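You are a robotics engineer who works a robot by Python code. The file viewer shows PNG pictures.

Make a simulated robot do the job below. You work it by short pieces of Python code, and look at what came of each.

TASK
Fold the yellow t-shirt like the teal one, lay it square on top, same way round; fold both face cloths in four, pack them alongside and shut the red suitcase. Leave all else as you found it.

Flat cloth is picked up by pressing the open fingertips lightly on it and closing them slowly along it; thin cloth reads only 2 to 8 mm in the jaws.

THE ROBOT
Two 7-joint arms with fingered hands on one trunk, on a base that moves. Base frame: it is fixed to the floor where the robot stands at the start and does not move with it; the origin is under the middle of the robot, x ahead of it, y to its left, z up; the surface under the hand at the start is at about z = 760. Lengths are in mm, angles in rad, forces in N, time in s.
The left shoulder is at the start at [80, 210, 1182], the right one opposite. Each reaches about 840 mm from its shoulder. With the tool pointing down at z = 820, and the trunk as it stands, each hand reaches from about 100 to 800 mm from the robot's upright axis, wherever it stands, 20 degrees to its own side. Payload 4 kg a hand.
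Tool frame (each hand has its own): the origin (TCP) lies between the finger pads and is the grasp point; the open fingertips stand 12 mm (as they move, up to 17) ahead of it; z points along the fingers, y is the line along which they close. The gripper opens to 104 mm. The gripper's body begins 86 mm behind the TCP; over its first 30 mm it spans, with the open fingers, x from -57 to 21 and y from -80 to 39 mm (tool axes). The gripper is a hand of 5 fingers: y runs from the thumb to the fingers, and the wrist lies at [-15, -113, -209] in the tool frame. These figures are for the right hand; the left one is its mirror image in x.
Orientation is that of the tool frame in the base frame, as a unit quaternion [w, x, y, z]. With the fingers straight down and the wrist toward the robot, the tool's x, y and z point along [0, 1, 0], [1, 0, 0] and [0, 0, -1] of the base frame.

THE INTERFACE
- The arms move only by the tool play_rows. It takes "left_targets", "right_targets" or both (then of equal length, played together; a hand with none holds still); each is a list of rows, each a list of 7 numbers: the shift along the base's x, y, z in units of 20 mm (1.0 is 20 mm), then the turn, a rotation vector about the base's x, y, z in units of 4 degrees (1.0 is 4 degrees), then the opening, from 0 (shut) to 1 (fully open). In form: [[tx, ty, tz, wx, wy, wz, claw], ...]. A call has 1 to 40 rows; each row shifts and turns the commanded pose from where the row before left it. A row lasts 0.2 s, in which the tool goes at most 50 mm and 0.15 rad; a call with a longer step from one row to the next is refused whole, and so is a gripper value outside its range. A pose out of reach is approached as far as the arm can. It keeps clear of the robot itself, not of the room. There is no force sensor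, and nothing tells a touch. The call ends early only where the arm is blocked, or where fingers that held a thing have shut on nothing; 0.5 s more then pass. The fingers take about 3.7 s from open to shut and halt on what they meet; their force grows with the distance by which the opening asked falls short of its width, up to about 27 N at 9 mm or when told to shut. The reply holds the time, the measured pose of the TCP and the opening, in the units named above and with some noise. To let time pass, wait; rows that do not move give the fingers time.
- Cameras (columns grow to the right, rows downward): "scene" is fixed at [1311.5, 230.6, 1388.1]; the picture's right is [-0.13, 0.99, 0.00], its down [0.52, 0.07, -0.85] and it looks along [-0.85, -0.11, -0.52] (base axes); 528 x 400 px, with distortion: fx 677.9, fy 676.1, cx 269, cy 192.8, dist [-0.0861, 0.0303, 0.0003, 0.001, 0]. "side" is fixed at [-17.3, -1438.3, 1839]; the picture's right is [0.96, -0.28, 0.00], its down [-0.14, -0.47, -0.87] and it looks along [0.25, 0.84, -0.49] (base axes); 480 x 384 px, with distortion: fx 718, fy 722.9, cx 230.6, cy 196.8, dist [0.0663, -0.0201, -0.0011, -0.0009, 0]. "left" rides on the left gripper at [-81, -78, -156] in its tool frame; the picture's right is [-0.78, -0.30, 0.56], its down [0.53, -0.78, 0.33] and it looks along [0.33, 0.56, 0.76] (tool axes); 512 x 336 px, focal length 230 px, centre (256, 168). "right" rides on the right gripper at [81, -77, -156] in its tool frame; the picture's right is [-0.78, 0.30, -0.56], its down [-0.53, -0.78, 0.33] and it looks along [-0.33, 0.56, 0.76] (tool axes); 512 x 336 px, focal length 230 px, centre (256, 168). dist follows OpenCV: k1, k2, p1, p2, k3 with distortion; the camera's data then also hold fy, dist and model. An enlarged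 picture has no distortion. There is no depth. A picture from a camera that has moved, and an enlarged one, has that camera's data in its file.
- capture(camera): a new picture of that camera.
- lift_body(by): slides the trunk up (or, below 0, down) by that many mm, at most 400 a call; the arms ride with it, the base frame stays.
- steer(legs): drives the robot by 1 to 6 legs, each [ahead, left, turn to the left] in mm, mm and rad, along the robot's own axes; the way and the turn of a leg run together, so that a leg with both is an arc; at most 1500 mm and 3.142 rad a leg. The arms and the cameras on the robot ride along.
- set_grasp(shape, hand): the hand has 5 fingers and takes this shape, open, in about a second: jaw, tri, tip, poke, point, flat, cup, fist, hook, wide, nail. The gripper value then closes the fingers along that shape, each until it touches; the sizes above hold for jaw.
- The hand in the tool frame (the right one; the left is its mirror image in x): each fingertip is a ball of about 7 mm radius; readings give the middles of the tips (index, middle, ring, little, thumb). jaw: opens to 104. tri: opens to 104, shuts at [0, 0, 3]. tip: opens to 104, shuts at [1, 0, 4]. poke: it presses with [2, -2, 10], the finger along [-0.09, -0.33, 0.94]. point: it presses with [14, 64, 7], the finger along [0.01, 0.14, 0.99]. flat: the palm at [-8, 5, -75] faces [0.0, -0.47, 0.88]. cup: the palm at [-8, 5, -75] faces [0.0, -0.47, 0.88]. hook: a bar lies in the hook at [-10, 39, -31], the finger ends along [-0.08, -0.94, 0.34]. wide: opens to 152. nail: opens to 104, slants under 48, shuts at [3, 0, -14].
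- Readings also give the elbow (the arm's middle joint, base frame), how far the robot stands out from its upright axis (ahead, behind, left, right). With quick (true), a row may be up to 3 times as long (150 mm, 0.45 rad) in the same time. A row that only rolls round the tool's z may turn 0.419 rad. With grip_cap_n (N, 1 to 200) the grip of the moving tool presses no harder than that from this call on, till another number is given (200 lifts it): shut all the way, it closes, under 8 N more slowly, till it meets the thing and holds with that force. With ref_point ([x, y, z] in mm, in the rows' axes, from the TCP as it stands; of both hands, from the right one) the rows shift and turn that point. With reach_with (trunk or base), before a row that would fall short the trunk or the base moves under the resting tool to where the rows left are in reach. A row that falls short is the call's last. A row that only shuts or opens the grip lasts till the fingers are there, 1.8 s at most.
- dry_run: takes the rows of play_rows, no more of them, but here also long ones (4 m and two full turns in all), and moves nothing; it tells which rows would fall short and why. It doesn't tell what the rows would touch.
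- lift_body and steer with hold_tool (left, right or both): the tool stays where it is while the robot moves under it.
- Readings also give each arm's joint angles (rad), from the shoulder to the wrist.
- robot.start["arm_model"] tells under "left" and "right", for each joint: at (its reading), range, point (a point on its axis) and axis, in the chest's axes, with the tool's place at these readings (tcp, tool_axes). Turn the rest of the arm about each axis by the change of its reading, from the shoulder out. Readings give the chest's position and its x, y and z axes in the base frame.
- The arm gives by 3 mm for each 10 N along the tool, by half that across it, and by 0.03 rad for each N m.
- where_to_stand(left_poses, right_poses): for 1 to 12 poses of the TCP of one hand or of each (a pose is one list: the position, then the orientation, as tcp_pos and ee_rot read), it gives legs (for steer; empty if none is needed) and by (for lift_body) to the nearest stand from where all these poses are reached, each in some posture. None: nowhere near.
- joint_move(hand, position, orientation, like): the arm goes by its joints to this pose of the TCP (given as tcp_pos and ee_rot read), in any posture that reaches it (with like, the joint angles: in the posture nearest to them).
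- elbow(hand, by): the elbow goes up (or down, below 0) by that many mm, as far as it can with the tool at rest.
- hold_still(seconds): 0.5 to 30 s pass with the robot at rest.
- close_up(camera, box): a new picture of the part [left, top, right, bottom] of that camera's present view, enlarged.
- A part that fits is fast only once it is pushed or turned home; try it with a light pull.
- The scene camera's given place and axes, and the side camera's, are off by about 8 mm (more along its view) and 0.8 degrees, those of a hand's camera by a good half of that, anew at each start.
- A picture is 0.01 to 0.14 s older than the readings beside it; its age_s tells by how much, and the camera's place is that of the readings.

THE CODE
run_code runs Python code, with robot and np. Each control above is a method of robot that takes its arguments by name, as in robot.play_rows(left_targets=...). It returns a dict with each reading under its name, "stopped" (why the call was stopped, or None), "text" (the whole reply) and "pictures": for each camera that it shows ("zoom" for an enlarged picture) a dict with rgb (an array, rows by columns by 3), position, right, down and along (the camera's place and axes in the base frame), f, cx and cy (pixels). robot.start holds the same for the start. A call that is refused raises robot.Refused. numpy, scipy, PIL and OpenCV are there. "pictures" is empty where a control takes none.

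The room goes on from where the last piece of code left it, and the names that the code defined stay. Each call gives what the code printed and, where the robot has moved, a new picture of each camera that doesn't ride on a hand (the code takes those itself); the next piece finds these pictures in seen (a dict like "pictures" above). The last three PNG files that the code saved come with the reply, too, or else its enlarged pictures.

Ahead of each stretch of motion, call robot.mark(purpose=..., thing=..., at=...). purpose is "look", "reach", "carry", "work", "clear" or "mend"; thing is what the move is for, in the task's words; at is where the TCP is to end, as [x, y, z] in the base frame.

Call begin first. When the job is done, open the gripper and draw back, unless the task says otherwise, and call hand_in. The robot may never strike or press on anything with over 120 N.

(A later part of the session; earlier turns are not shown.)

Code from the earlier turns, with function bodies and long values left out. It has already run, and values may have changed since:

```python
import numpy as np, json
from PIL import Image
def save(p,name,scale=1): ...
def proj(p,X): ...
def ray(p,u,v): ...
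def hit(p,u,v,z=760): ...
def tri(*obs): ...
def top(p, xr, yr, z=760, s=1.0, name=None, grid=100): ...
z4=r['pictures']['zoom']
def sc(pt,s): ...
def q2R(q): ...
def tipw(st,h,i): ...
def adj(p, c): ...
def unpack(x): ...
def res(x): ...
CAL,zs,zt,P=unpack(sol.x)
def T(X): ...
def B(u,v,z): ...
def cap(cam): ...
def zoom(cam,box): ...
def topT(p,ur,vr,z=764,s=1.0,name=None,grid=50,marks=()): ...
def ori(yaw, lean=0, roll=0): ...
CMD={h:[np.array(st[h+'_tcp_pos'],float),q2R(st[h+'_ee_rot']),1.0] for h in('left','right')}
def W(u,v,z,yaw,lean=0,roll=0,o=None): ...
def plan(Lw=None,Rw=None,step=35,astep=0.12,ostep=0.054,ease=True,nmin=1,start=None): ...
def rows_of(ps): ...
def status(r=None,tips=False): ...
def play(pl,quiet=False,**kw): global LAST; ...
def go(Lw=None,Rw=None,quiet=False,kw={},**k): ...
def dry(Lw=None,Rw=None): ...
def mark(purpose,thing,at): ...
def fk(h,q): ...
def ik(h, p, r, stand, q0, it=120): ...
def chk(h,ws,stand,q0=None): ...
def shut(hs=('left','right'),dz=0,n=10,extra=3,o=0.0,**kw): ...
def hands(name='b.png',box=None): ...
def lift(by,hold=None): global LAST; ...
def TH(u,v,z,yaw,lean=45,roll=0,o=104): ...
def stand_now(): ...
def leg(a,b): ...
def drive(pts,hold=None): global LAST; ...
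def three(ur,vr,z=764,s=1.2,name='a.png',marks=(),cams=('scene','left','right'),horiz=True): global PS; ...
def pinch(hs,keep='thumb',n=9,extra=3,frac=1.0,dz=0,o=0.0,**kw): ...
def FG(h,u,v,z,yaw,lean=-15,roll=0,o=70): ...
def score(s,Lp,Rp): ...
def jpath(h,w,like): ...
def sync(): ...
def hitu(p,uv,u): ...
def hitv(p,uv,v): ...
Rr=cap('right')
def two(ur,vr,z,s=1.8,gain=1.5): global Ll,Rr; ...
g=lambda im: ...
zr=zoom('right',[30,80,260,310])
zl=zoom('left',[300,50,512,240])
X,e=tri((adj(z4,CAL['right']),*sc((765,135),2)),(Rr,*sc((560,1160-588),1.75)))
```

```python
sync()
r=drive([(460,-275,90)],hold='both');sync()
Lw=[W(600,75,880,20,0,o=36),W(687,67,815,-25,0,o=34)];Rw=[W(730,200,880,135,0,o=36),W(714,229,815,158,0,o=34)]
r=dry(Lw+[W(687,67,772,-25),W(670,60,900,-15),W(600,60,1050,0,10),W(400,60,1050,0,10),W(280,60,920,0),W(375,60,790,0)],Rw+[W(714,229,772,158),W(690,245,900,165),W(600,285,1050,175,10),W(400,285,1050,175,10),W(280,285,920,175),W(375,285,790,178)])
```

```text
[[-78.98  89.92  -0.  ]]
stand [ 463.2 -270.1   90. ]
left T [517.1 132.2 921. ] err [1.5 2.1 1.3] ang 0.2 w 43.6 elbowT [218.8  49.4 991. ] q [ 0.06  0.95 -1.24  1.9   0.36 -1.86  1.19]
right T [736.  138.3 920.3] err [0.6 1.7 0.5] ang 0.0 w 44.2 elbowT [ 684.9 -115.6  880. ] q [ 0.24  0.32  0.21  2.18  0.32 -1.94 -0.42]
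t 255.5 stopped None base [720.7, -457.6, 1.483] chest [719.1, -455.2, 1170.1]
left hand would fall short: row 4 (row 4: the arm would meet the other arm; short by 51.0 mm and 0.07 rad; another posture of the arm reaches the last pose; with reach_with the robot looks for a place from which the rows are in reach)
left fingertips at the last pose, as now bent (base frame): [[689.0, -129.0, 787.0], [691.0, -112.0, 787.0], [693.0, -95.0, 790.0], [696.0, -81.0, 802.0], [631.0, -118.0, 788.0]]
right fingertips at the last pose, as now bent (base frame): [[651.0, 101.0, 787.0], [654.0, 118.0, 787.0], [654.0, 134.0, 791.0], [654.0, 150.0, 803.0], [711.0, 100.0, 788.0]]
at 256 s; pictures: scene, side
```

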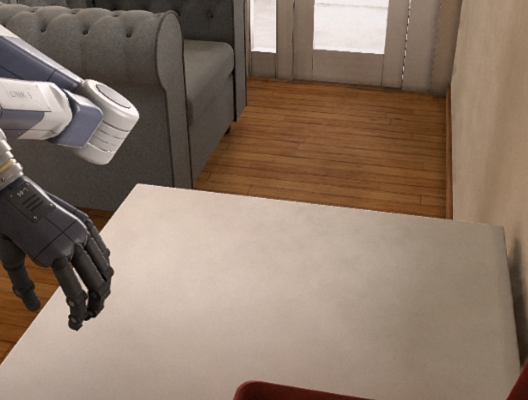

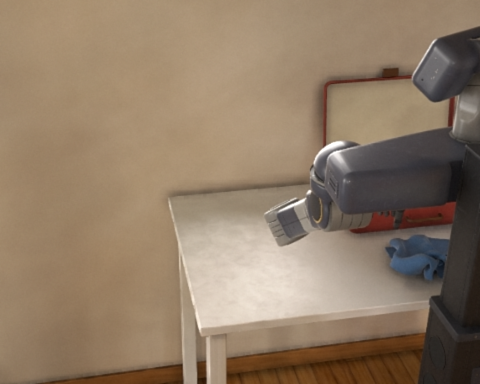

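```python
r=dry(Lw+[W(687,67,772,-25),W(640,70,870,-15),W(520,80,1000,0,5),W(420,80,1050,0,10),W(380,80,1050,0,10),W(280,80,920,0),W(375,80,790,0)],Rw+[W(714,229,772,158),W(660,250,870,165),W(525,300,1000,175,5),W(420,305,1050,175,10),W(380,305,1050,175,10),W(280,305,920,175),W(375,305,790,178)])
if r['text'].startswith('every'):
    mark('reach','blue face cloth (two corners)',B(714,229,772))
    go(Lw,Rw,step=35)
    two((600,820),(0,300),766,s=2.6,gain=1.3)
```

```text
left hand would fall short: row 5 (row 5: the arm would meet the other arm; short by 168.0 mm and 0.262 rad; another posture of the arm reaches the last pose; with reach_with the robot looks for a place from which the rows are in reach)
left fingertips at the last pose, as now bent (base frame): [[691.0, -109.0, 787.0], [692.0, -92.0, 787.0], [695.0, -75.0, 790.0], [698.0, -61.0, 802.0], [633.0, -98.0, 787.0]]
right fingertips at the last pose, as now bent (base frame): [[653.0, 121.0, 787.0], [655.0, 138.0, 787.0], [656.0, 154.0, 791.0], [656.0, 170.0, 803.0], [712.0, 120.0, 788.0]]
at 256 s; pictures: scene, side
```

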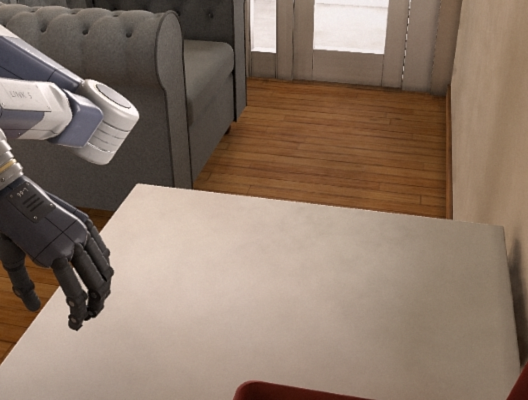

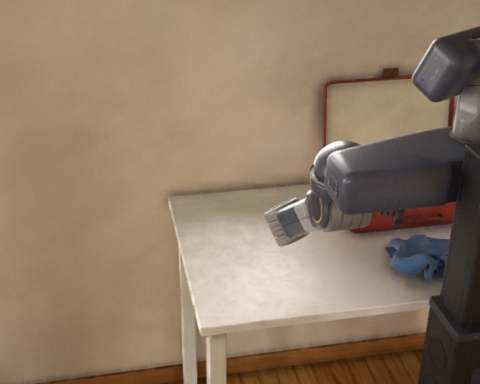

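```python
def dq(Lw=None,Rw=None):
    a={}
    for h,w in(('left',Lw),('right',Rw)):
        if w: a[h+'_targets']=rows_of([tuple(CMD[h])]+[(p,r,0.5) for p,r,o in w])
    t=robot.dry_run(**a)['text'];t=' | '.join(l[:130] for l in t.split('\n') if 'fingertips' not in l);print(t);return t.startswith('every')
for (yl,yr,ln,v0) in[(0,175,10,80),(0,190,10,80),(10,165,20,80),(0,180,0,60),(0,180,25,80),(-10,185,20,100)]:
    print(yl,yr,ln,v0,end=' ')
    dq(Lw+[W(687,67,772,-25),W(620,70,860,-15),W(450,v0,930,yl,ln/2),W(380,v0,1050,yl,ln),W(280,v0,920,yl),W(375,v0,790,0)],Rw+[W(714,229,772,158),W(640,250,870,165),W(455,v0+220,930,yr,ln/2),W(380,v0+225,1050,yr,ln),W(280,v0+225,920,yr),W(375,v0+225,790,178)])
```

```text
0 175 10 80 every row is in reach
0 190 10 80 every row is in reach
10 165 20 80 every row is in reach
0 180 0 60 every row is in reach
0 180 25 80 every row is in reach
-10 185 20 100 right hand would fall short: row 7 (row 7: joint 4 at its end (1 is at the shoulder); short by 20.0 mm and 0.035 rad; another post
at 256 s; pictures: scene, side
```

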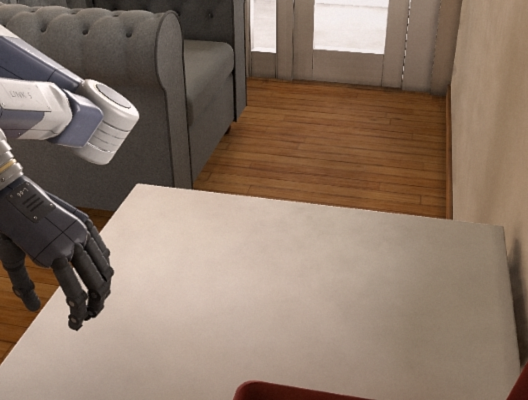

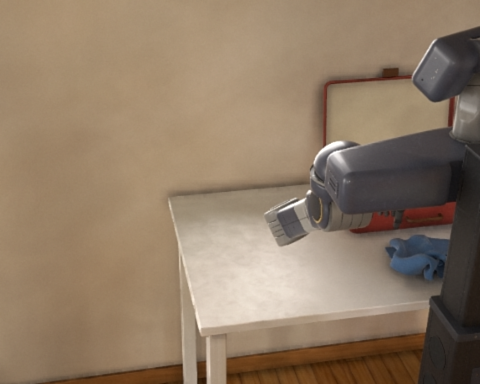

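```python
mark('reach','blue face cloth (two corners)',B(714,229,772))
go(Lw,Rw,step=35)
two((600,820),(0,300),766,s=2.6,gain=1.3)
```

```text
left T [687.6  67.6 815.8] err [0.7 0.6 0.8] ang 0.4 w 34.6 elbowT [ 295.9   62.2 1013. ] q [-0.25  1.04 -1.28  1.13  1.43 -1.1  -0.82]
right T [714.3 229.4 815.9] err [0.3 0.3 0.9] ang 0.3 w 35.2 elbowT [715.6 -53.7 906. ] q [ 0.32  0.57  0.08  1.35  0.63 -1.86 -1.37]
t 259.6 stopped None base [720.7, -457.6, 1.483] chest [719.5, -454.7, 1170.0]
at 260 s; pictures: scene, side, b.png, a.png
```

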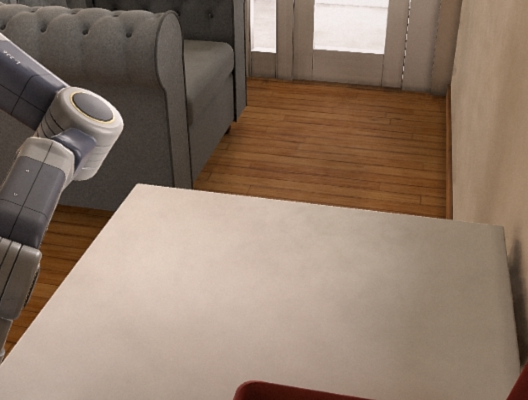

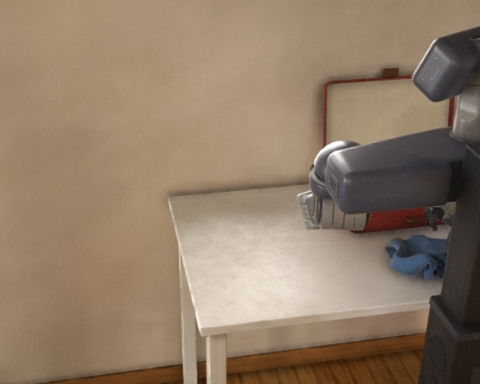

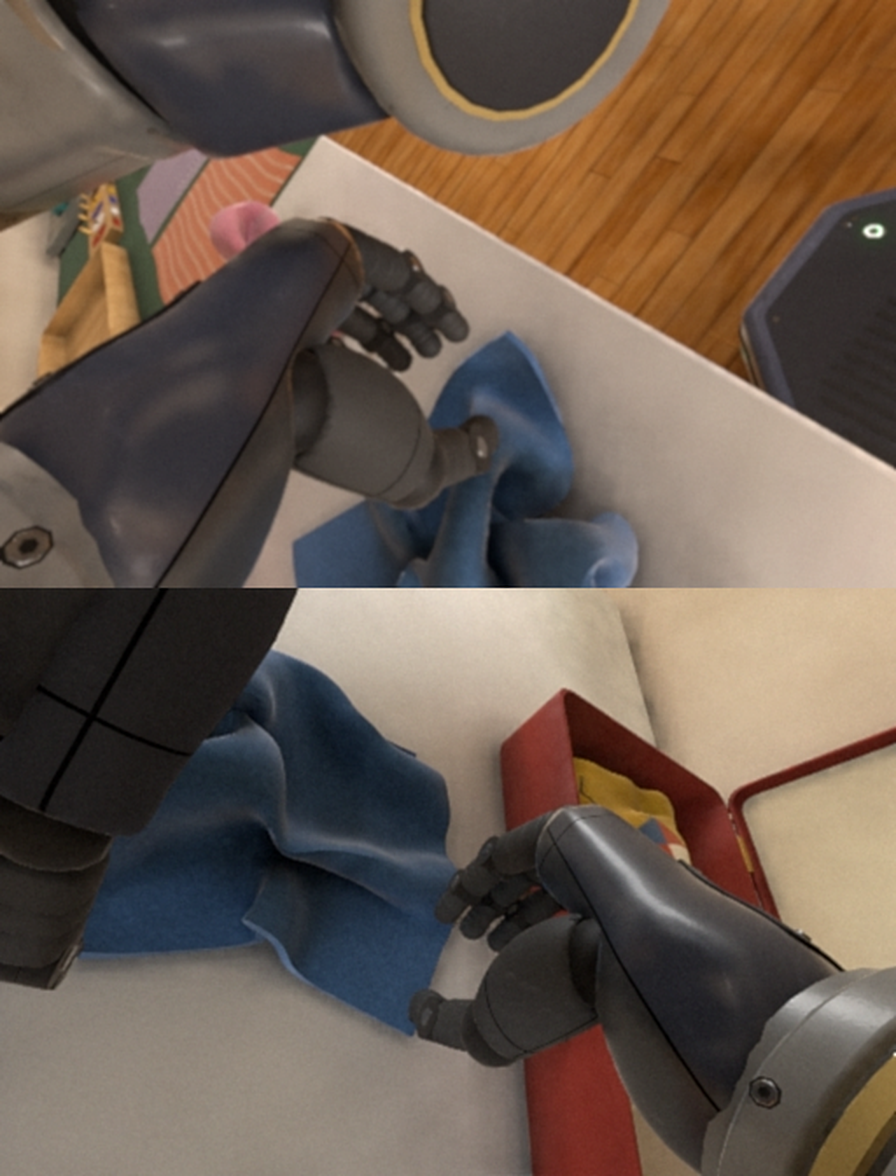

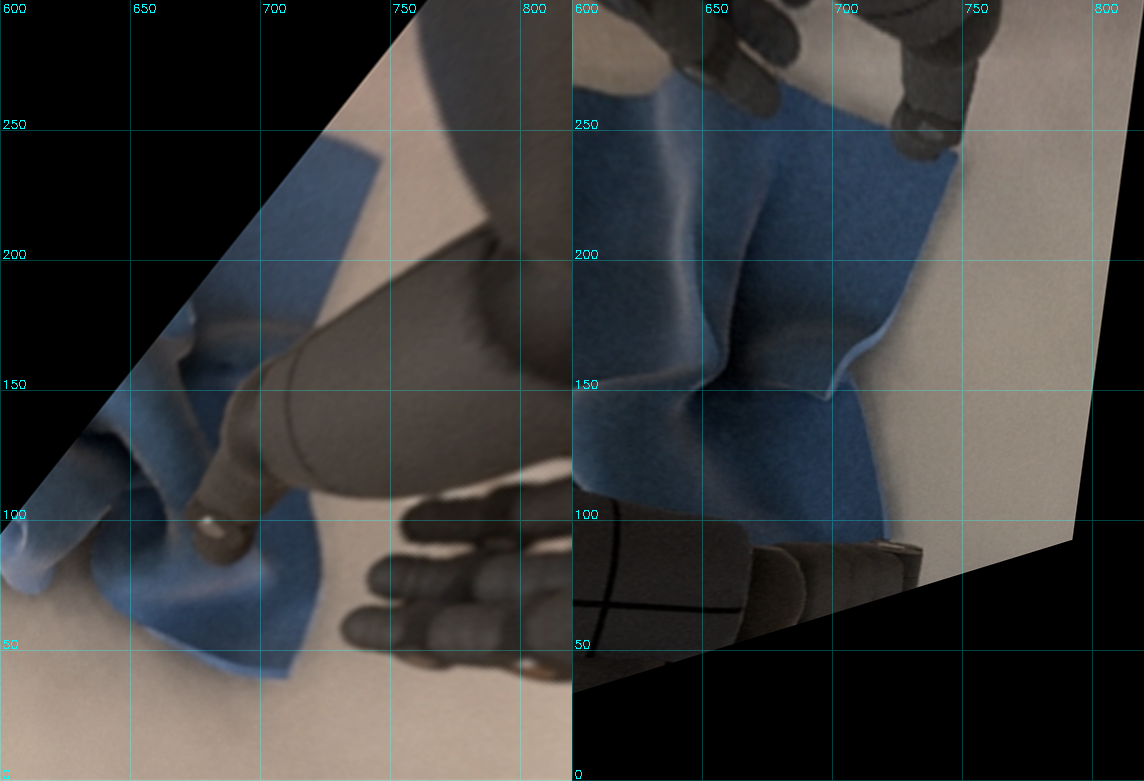

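```python
go([W(687,65,770.5,-25)],[W(713,228,770.5,158)],step=14)
pinch(('left','right'),keep=None,n=9);status();hands()
```

```text
left T [688.3  65.1 775.3] err [ 1.3 -0.   4.8] ang 0.1 w 34.8 elbowT [ 299.7   53.5 1000. ] q [-0.27  0.99 -1.31  1.05  1.43 -1.02 -0.89]
right T [713.1 228.3 774.2] err [0.2 0.3 3.7] ang 0.1 w 35.4 elbowT [711.8 -67.1 899. ] q [ 0.32  0.52  0.07  1.28  0.62 -1.75 -1.45]
t 261.3 stopped None base [720.7, -457.6, 1.483] chest [718.5, -456.4, 1170.3]
left T [688.5  66.1 773.9] err [1.6 1.  3.4] ang 0.4 w 5.0 elbowT [298.8  52.4 999. ] q [-0.27  0.98 -1.31  1.04  1.44 -1.02 -0.9 ]
right T [712.6 228.6 773.8] err [-0.3  0.7  3.3] ang 0.2 w 6.6 elbowT [710.9 -68.2 899. ] q [ 0.32  0.51  0.07  1.28  0.63 -1.75 -1.45]
t 264.5 stopped None base [720.7, -457.6, 1.483] chest [718.8, -455.8, 1170.0]
at 265 s; pictures: scene, side, b.png
```

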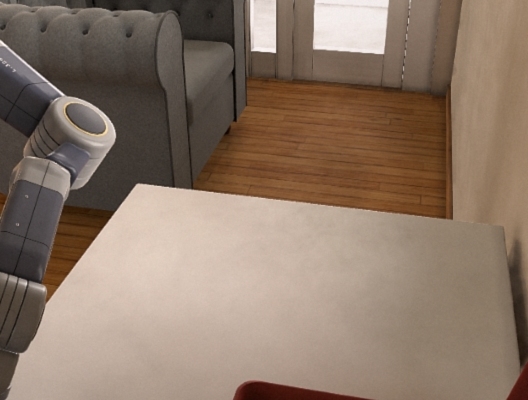

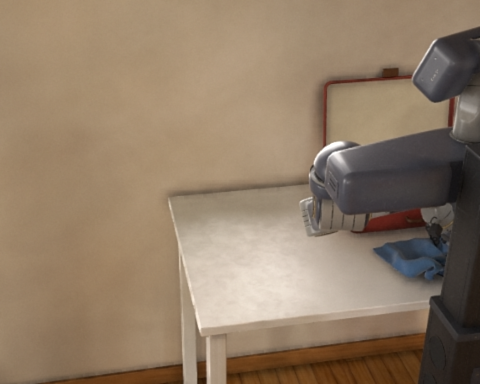

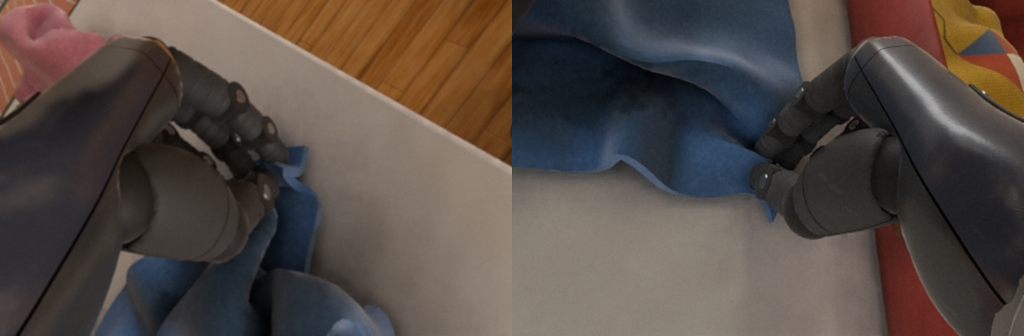

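```python
mark('work','blue face cloth (shake it open)',B(380,280,1050))
go([W(680,62,810,-20),W(620,62,870,-12),W(450,72,950,0,3),W(380,80,1050,0,8)],[W(700,232,810,162),W(632,245,875,168),W(455,268,950,178,3),W(380,280,1050,180,8)],step=30)
save(zoom('scene',[0,0,330,400]),'a.png',2);save(zoom('side',[220,120,400,320]),'c.png',2)
l=cap('left');r_=cap('right')
Image.fromarray(np.vstack([l['rgb'],r_['rgb']])).resize((768,1008)).save('b.png')
```

```text
left T [ 379.1   80.8 1050.7] err [-0.8  0.9  0.7] ang 0.2 w 1.6 elbowT [  35.8  -16.8 1050. ] q [ 0.84  1.2  -0.96  2.    1.82 -1.56 -0.44]
right T [ 378.4  280.8 1050.7] err [-1.5  0.9  0.7] ang 0.2 w 0.6 elbowT [ 593.1   73.1 1051. ] q [-0.29  1.23 -0.03  0.97  0.8  -1.81 -0.91]
t 269.0 stopped None base [720.7, -457.6, 1.483] chest [717.3, -454.2, 1170.3]
at 272 s; pictures: scene, side, a.png, c.png, b.png
```

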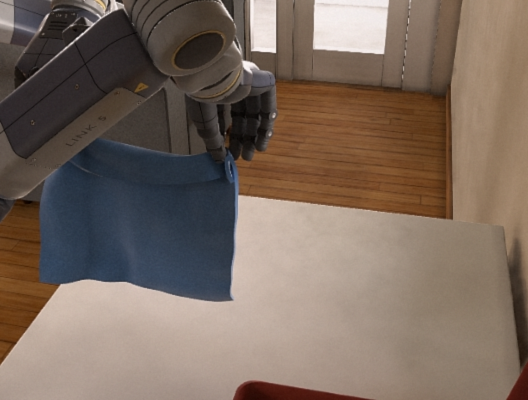

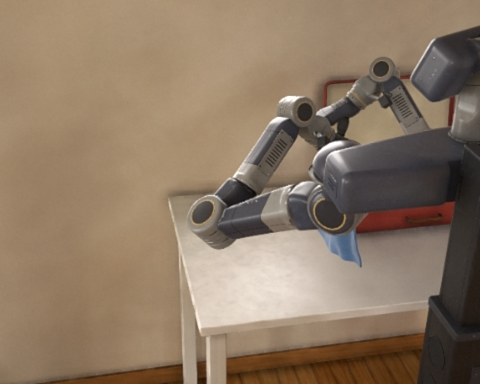

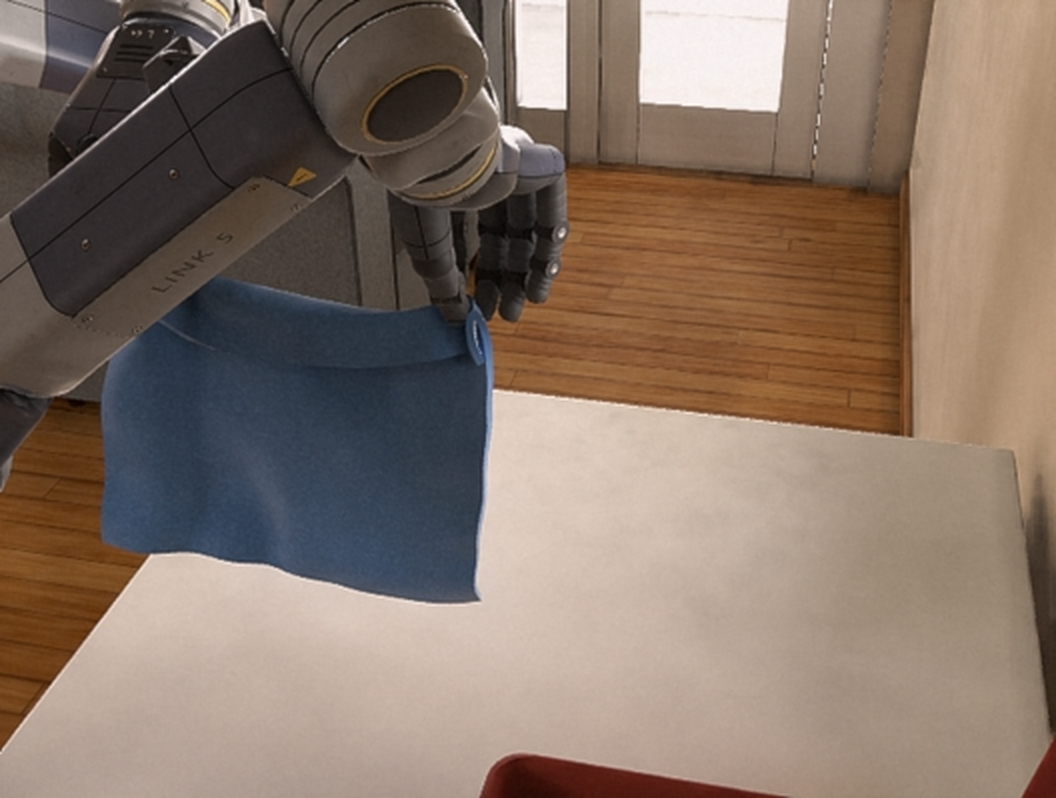

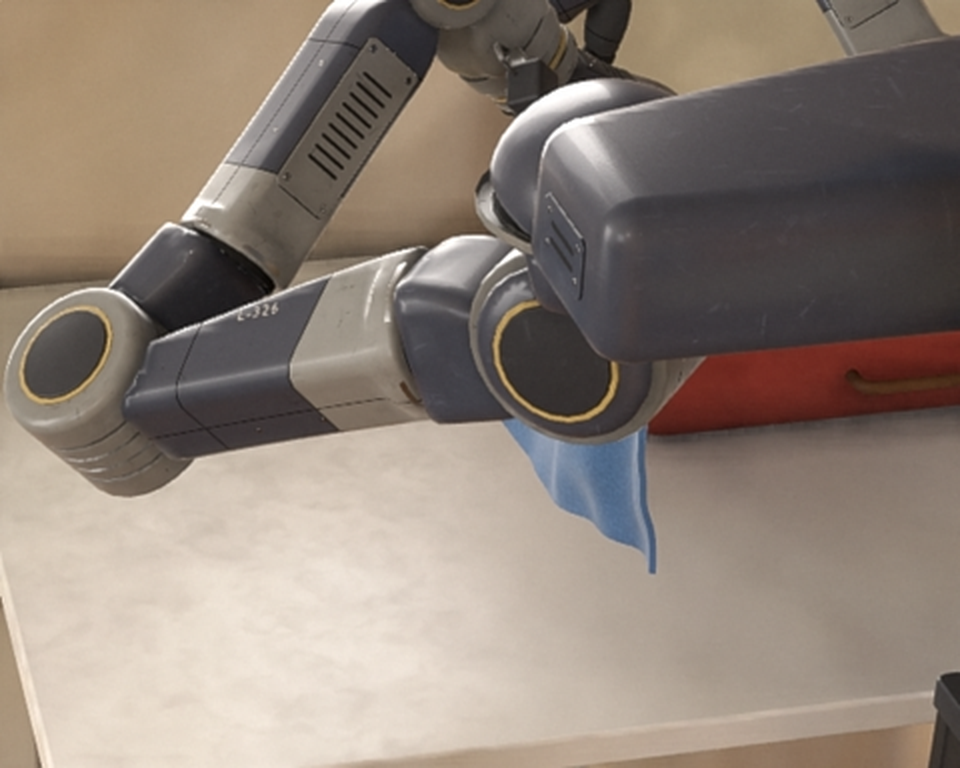

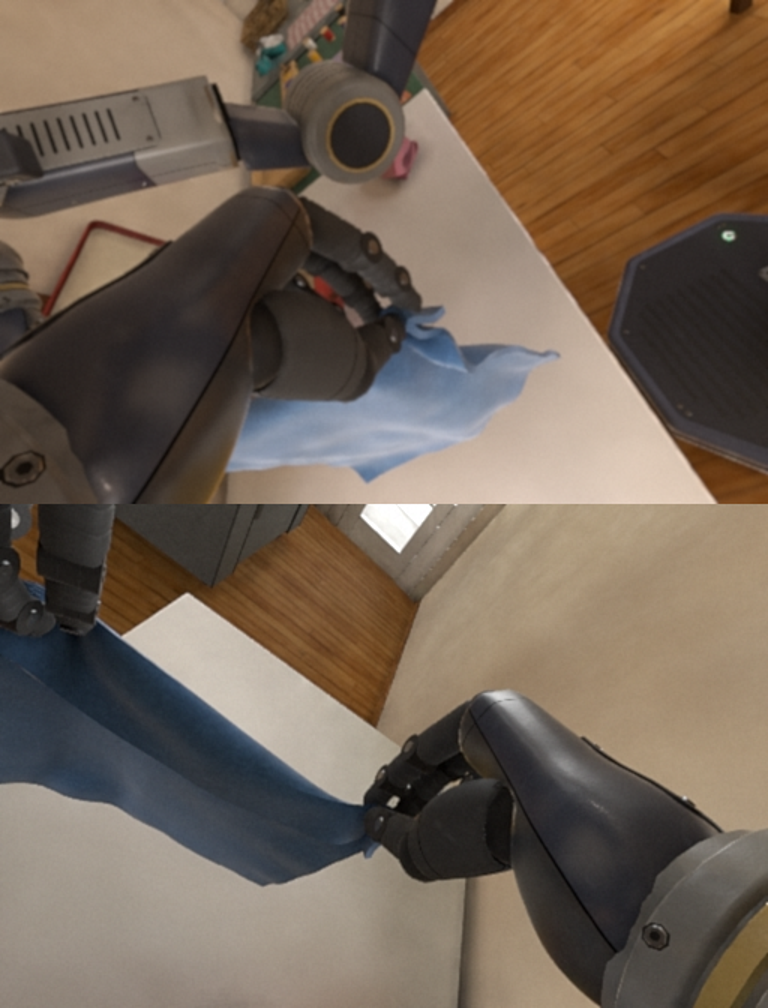

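```python
sn=zoom('scene',[0,0,330,400]);sd=zoom('side',[220,120,400,320])
Xn,e=tri((sn,*sc((103,541),2)),(sd,*sc((655,573),2)),(l,*sc((560,355),1.5)));print('near',T(Xn),np.round(e,1))
Xf,e=tri((sn,*sc((480,600),2)),(r_,*sc((263,885-504),1.5)),(l,*sc((366,482),1.5)));print('far',T(Xf),np.round(e,1),np.linalg.norm(Xn-Xf))
print(hitu(sn,sc((487,362),2),385),hitu(sn,sc((350,368),2),395))
```

```text
near [386.7  32.1 854.7] [0.9 2.2 2.1]
far [365.3 285.  831.3] [5.6 7.7 6. ] 254.82089636244598
[ 385.   295.  1021.9] [ 395.   218.4 1014.3]
at 272 s; pictures: 355_zoom.png, 356_zoom.png
```

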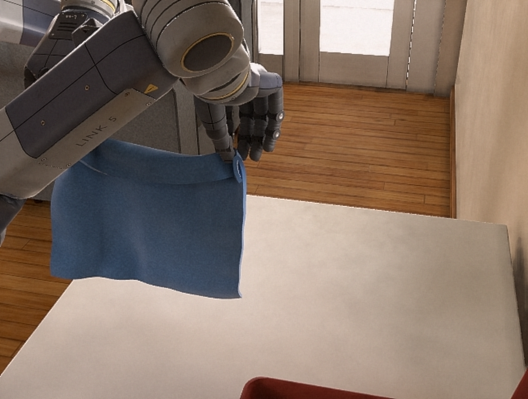

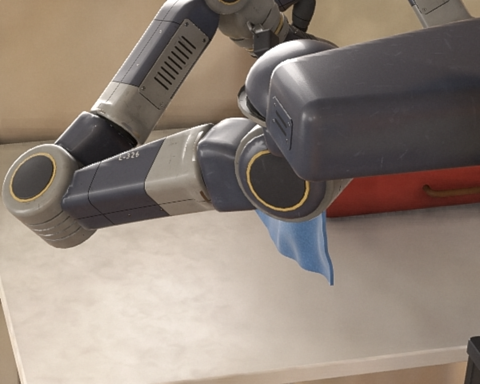

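```python
sn=zoom('scene',[20,110,260,320]);save(sn,'a.png',2)
r_=cap('right');l=cap('left')
Image.fromarray(np.vstack([l['rgb'],r_['rgb']])).resize((1024,1344)).save('b.png')
```

```text
at 272 s; pictures: a.png, b.png
```

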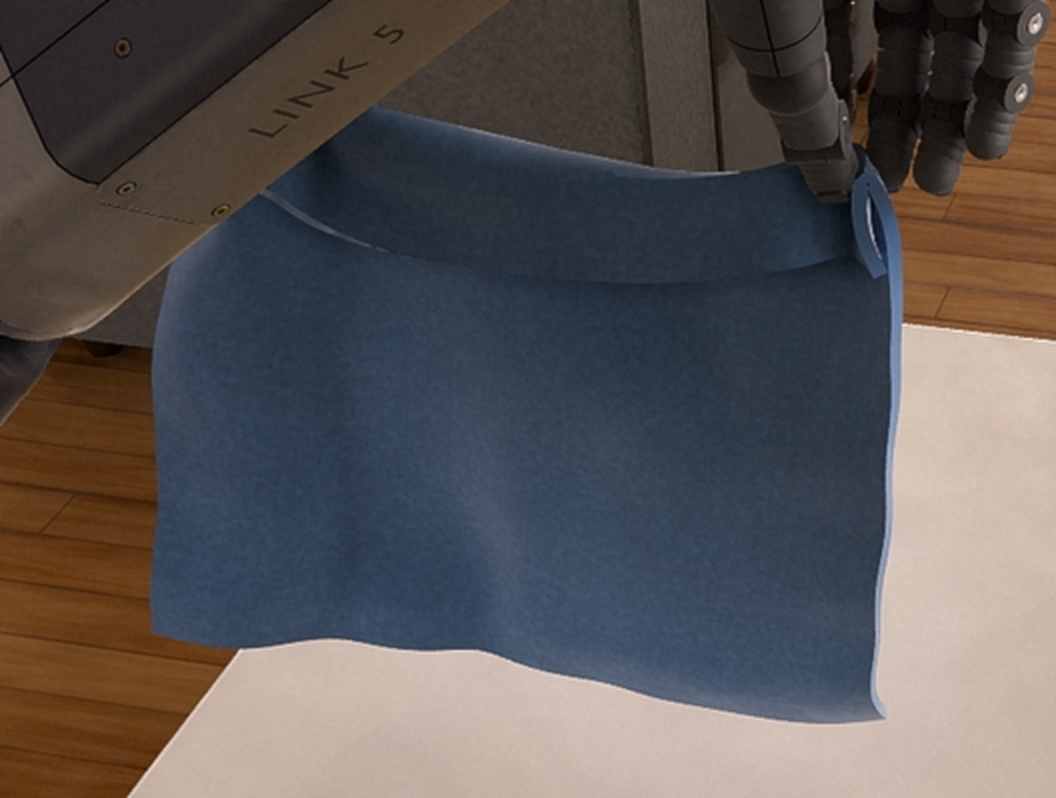

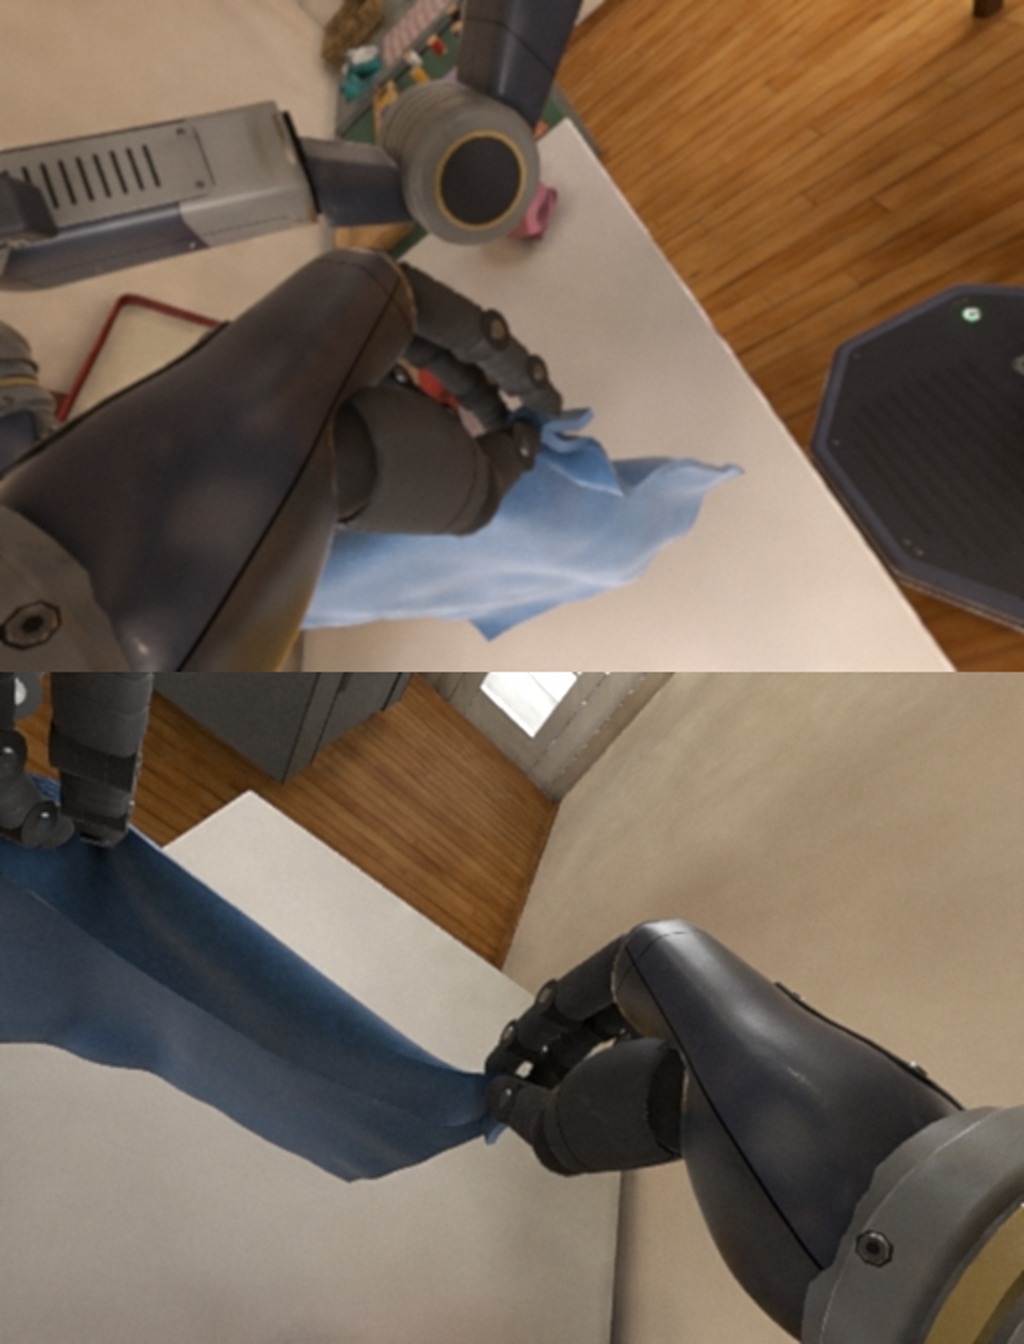

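```python
Xf,e=tri((sn,*sc((886,717),2)),(l,*sc((490,638),2)));print('far',T(Xf),np.round(e,1),np.linalg.norm(Xn-Xf))
Lw=[W(440,80,985,0,4),W(425,80,958,0,2),W(350,80,918,0,0),W(275,80,862,0,0)]
Rw=[W(440,283,1002,180,4),W(425,283,976,180,2),W(350,283,936,178,0),W(275,283,880,175,0)]
if dq(Lw,Rw):
    mark('work','blue face cloth (lay down and fold in half)',B(275,283,880))
    go(Lw,Rw,step=28)
    save(zoom('scene',[0,130,330,400]),'a.png',2);save(zoom('side',[220,180,400,320]),'c.png',2)
    l=cap('left');r_=cap('right')
    Image.fromarray(np.vstack([l['rgb'],r_['rgb']])).resize((768,1008)).save('b.png')
```

```text
far [361.3 280.6 833.1] [0.6 0.6] 250.7373368999563
every row is in reach
left T [274.   80.7 862.8] err [-0.9  0.8  0.8] ang 0.3 w 1.6 elbowT [  21.9 -155.5  979. ] q [ 1.34  0.88 -1.49  1.91  1.51 -1.53 -1.04]
right T [274.  282.9 880.7] err [-1.  -0.   0.7] ang 0.2 w 0.6 elbowT [ 550.8   40.3 1021. ] q [-0.49  1.12 -0.14  0.63  0.64 -1.34 -0.93]
t 275.6 stopped None base [720.7, -457.6, 1.483] chest [716.7, -454.7, 1170.6]
at 276 s; pictures: scene, side, a.png, c.png, b.png
```

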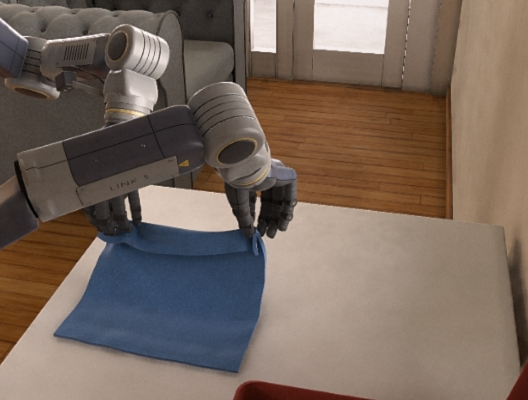

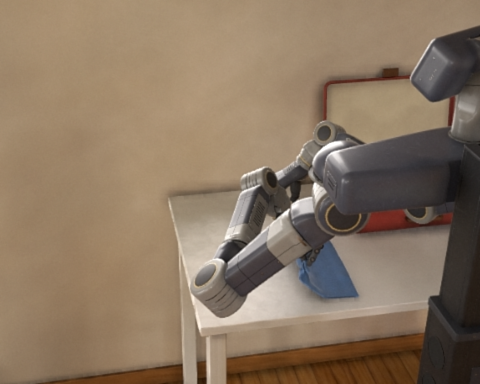

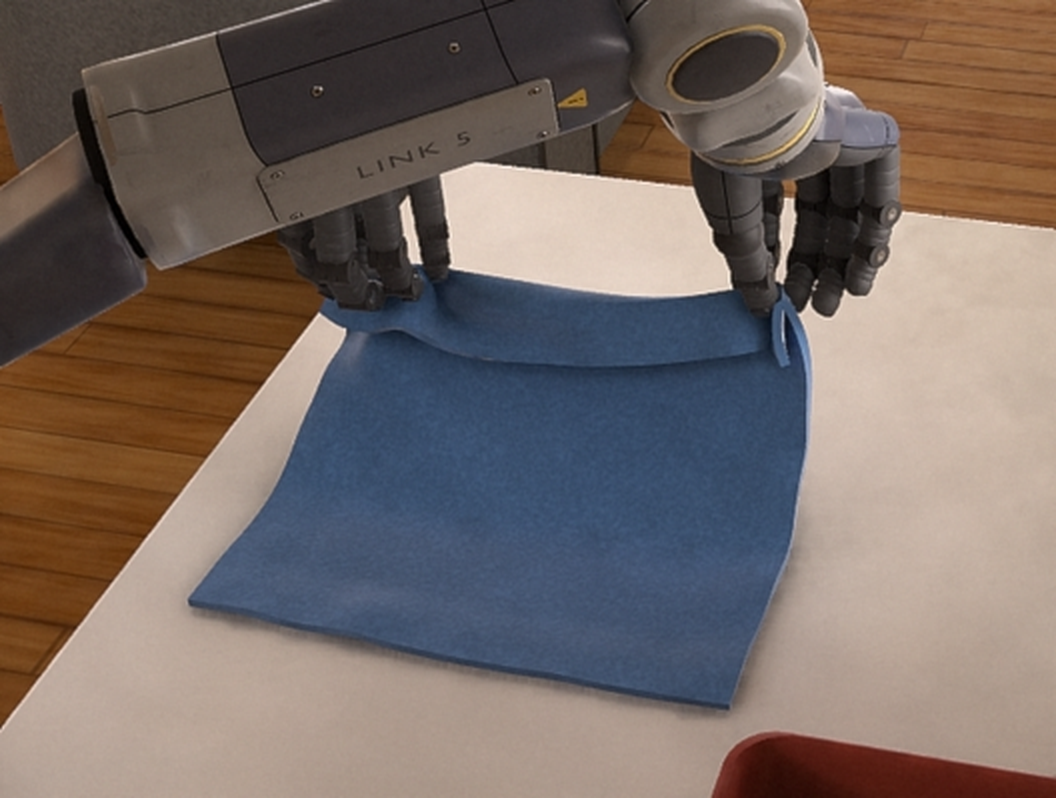

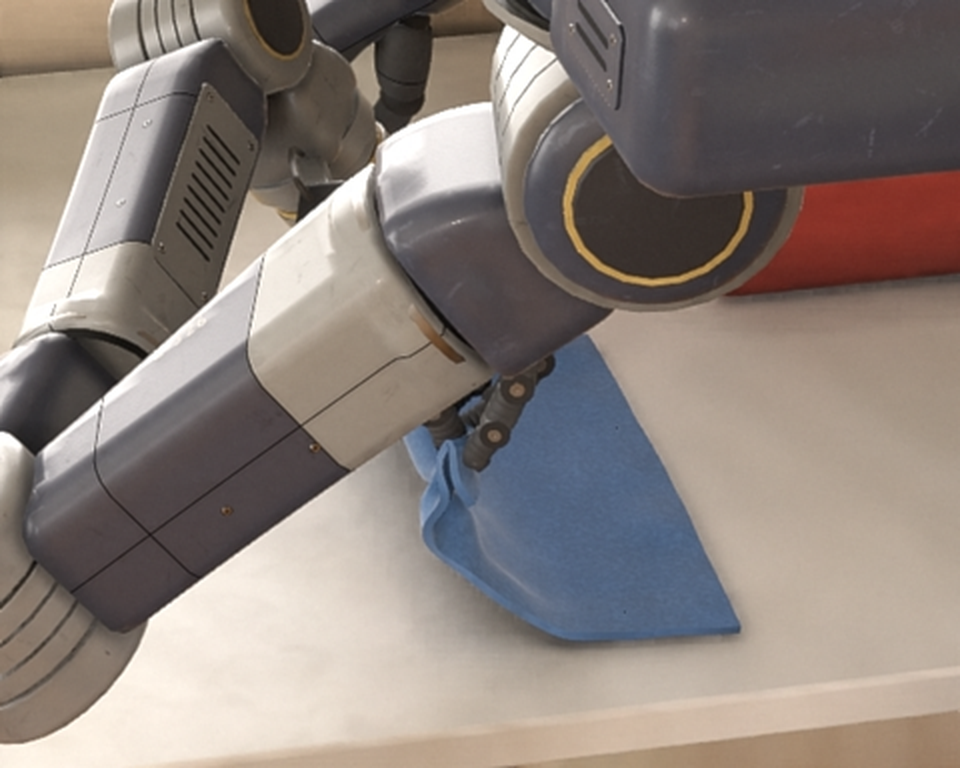

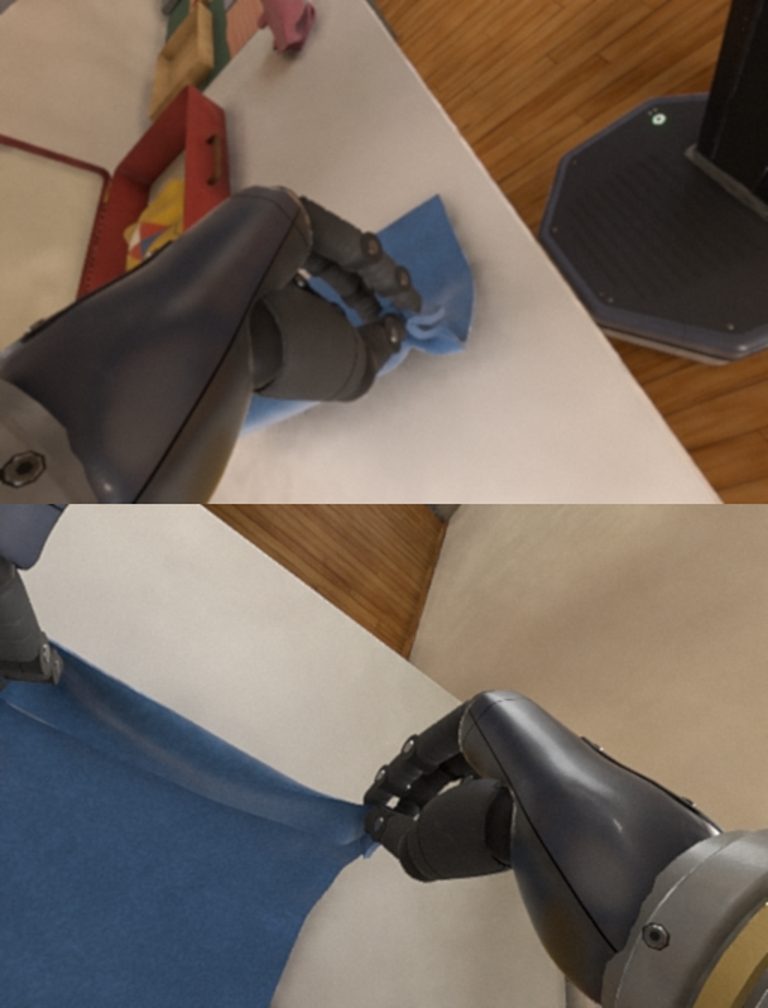

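```python
sn=zoom('scene',[0,130,330,400]);sd=zoom('side',[220,180,400,320])
n_=T(hit(sn,*sc((189,601),2),764));f_=T(hit(sn,*sc((729,706),2),764));print(n_,f_,np.linalg.norm(n_-f_),T(hit(sd,*sc((739,628),2),764)))
# near edge profile (side camera, plane v=50) and far edge profile (scene, plane v=303)
pn=np.array([hitv(sd,sc(p,2),52) for p in[(739,630),(565,637),(500,598),(437,553),(424,520),(447,445),(462,490),(472,506)]]);print(pn,np.linalg.norm(np.diff(pn,axis=0),axis=1).round())
pf=np.array([hitv(sn,sc(p,2),304) for p in[(729,706),(765,620),(795,540),(808,450),(810,380),(800,325),(785,293)]]);print(pf,np.linalg.norm(np.diff(pf,axis=0),axis=1).round())
print(hitu(sn,sc((785,364),2),282),hitu(sn,sc((785,293),2),274))
```

```text
[404.   41.1 764. ] [413.5 297.8 764. ] 256.8757287094287 [405.2  42.5 764. ]
[[409.5  52.  755.3]
 [323.8  52.  763.5]
 [290.8  52.  790.4]
 [259.3  52.  819.9]
 [252.3  52.  839.1]
 [261.   52.  878.6]
 [269.3  52.  853.2]
 [274.5  52.  843.8]] [86. 43. 43. 20. 40. 27. 11.]
[[434.5 304.  786.8]
 [373.3 304.  777.3]
 [315.2 304.  773.2]
 [286.9 304.  804.3]
 [281.7 304.  841.4]
 [300.6 304.  885.6]
 [327.4 304.  920.8]] [62. 58. 42. 37. 48. 44.]
[282.  292.3 848.9] [274.  290.8 883. ]
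at 276 s; pictures: 367_zoom.png, 368_zoom.png
```

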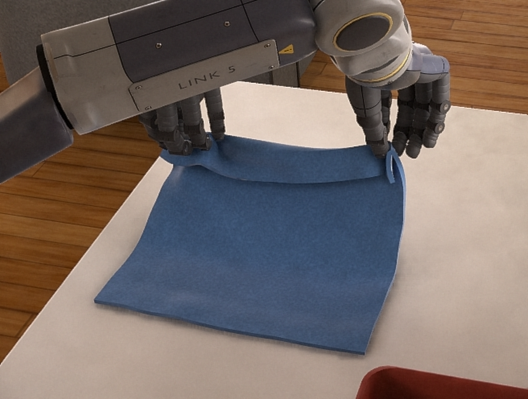

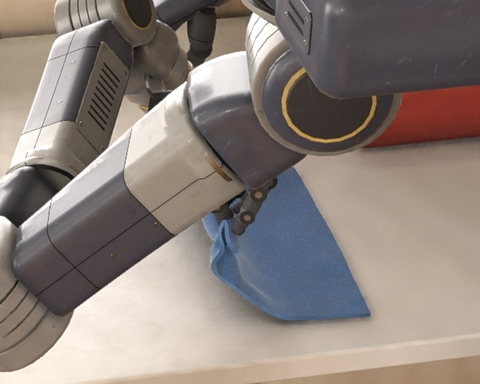

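```python
Lw=[W(272,81,842,0,5),W(310,80,828,0,22),W(346,80,806,0,38),W(352,80,789,0,40)]
Rw=[W(274,284,858,176,-3),W(320,284,838,178,-14),W(358,284,808,178,-25),W(365,284,789,178,-27)]
if dq(Lw,Rw):
    go(Lw,Rw,step=16)
    sn=zoom('scene',[0,180,330,400]);save(sn,'a.png',2);sd=zoom('side',[240,220,400,320]);save(sd,'c.png',2)
    l=cap('left');r_=cap('right')
    Image.fromarray(np.vstack([l['rgb'],r_['rgb']])).resize((768,1008)).save('b.png')
```

```text
every row is in reach
left T [350.9  80.7 789.6] err [-1.   0.8  0.6] ang 0.2 w 1.2 elbowT [ 119.6 -205.2  900. ] q [ 1.54  0.45 -1.6   1.44  1.8  -1.54 -1.7 ]
right T [365.  284.6 790. ] err [0.1 0.6 1. ] ang 0.4 w 0.6 elbowT [ 545.9   50.9 1043. ] q [-0.5   1.2  -0.31  0.28  0.44 -1.36 -0.97]
t 278.9 stopped None base [720.7, -457.6, 1.483] chest [716.8, -454.8, 1170.4]
at 279 s; pictures: scene, side, a.png, c.png, b.png
```

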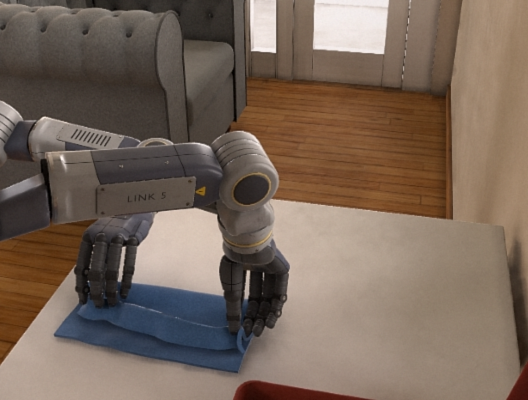

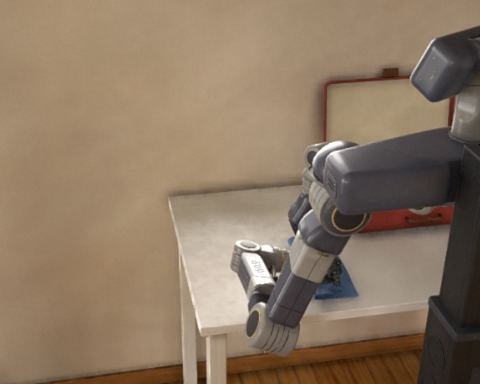

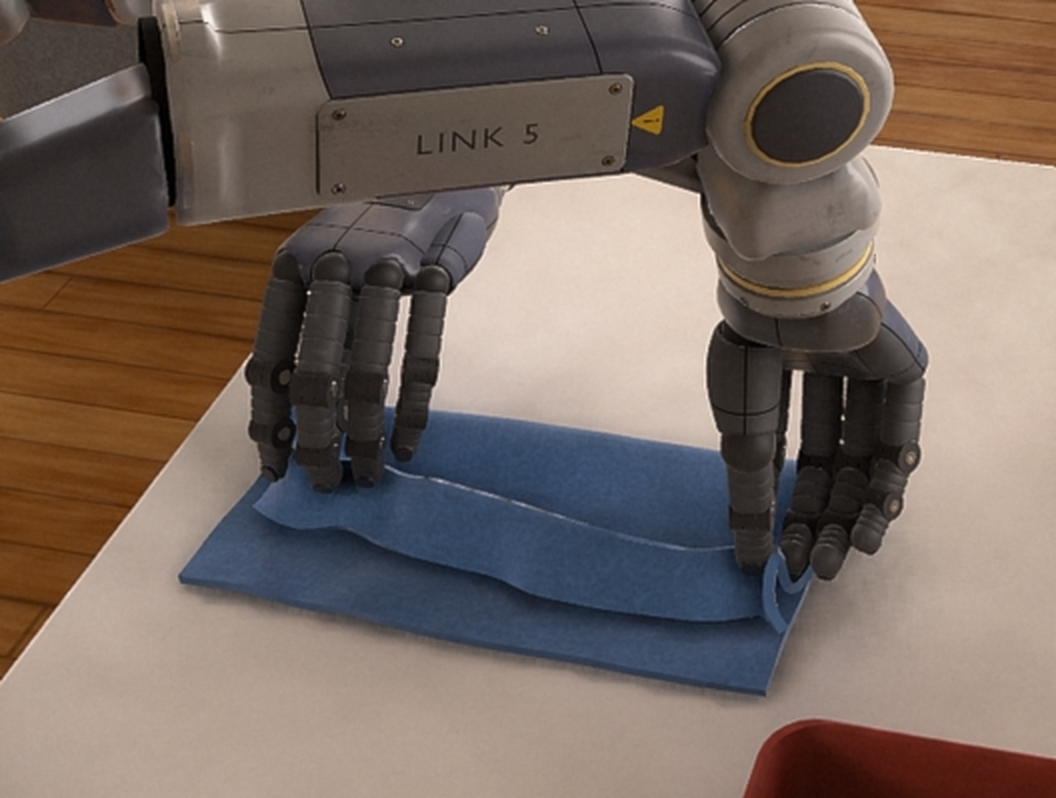

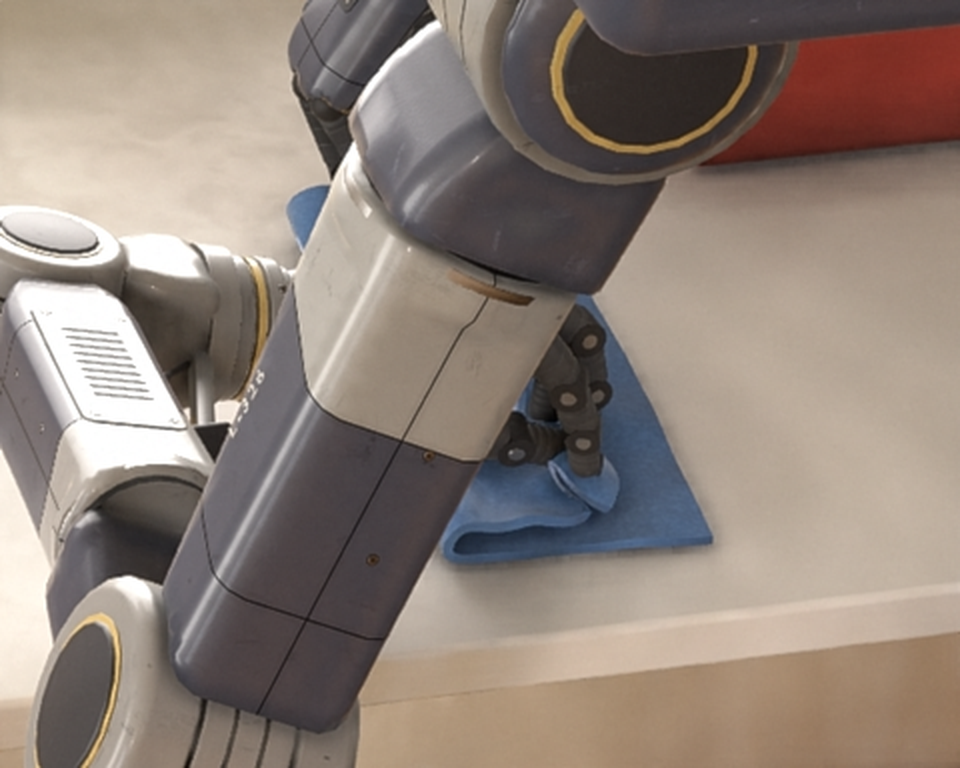

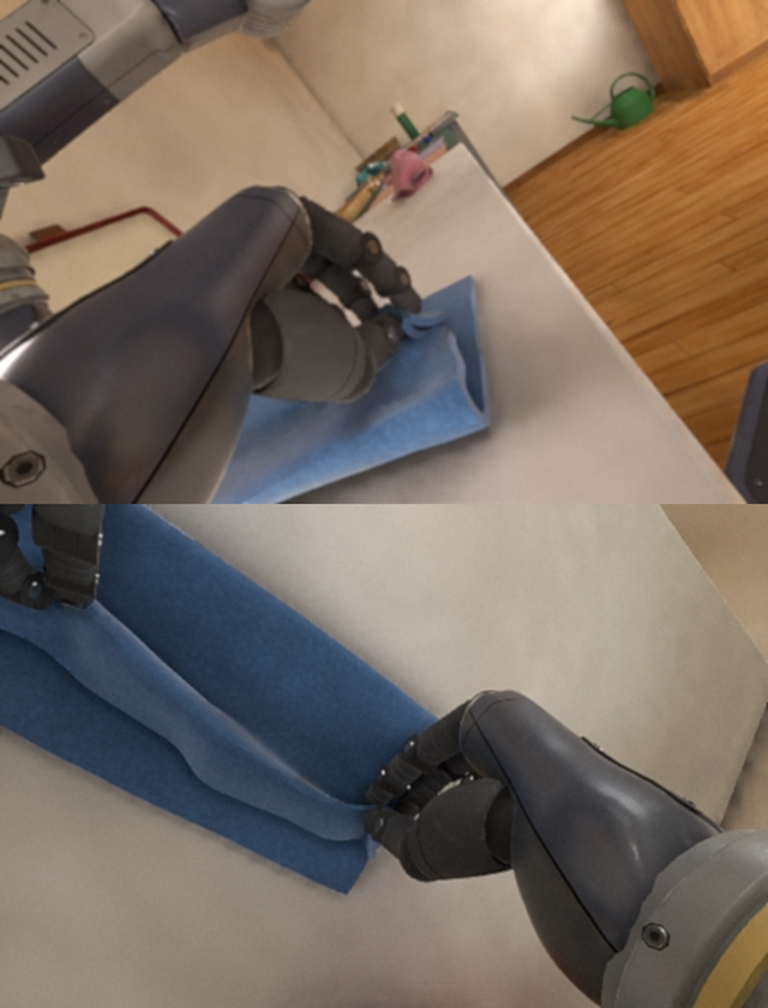

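```python
print([T(hit(sn,*sc(p,2),764)) for p in[(179,577),(766,692)]])
print([hitv(sd,sc(p,2),44) for p in[(712,541),(443,548),(590,515),(552,465)]])
a=topT(sn,(230,460),(10,330),s=2.4,z=766);b=topT(r_,(230,460),(10,330),s=2.4,z=766);c=topT(l,(230,460),(10,330),s=2.4,z=766)
Image.fromarray(np.hstack([a,b,c])).save('a.png')
```

```text
[array([403.8,  41.1, 764. ]), array([413.8, 298.4, 764. ])]
[array([406.2,  44. , 761.7]), array([289.6,  44. , 774.9]), array([351.7,  44. , 782.6]), array([333.5,  44. , 810.2])]
at 279 s; pictures: a.png
```

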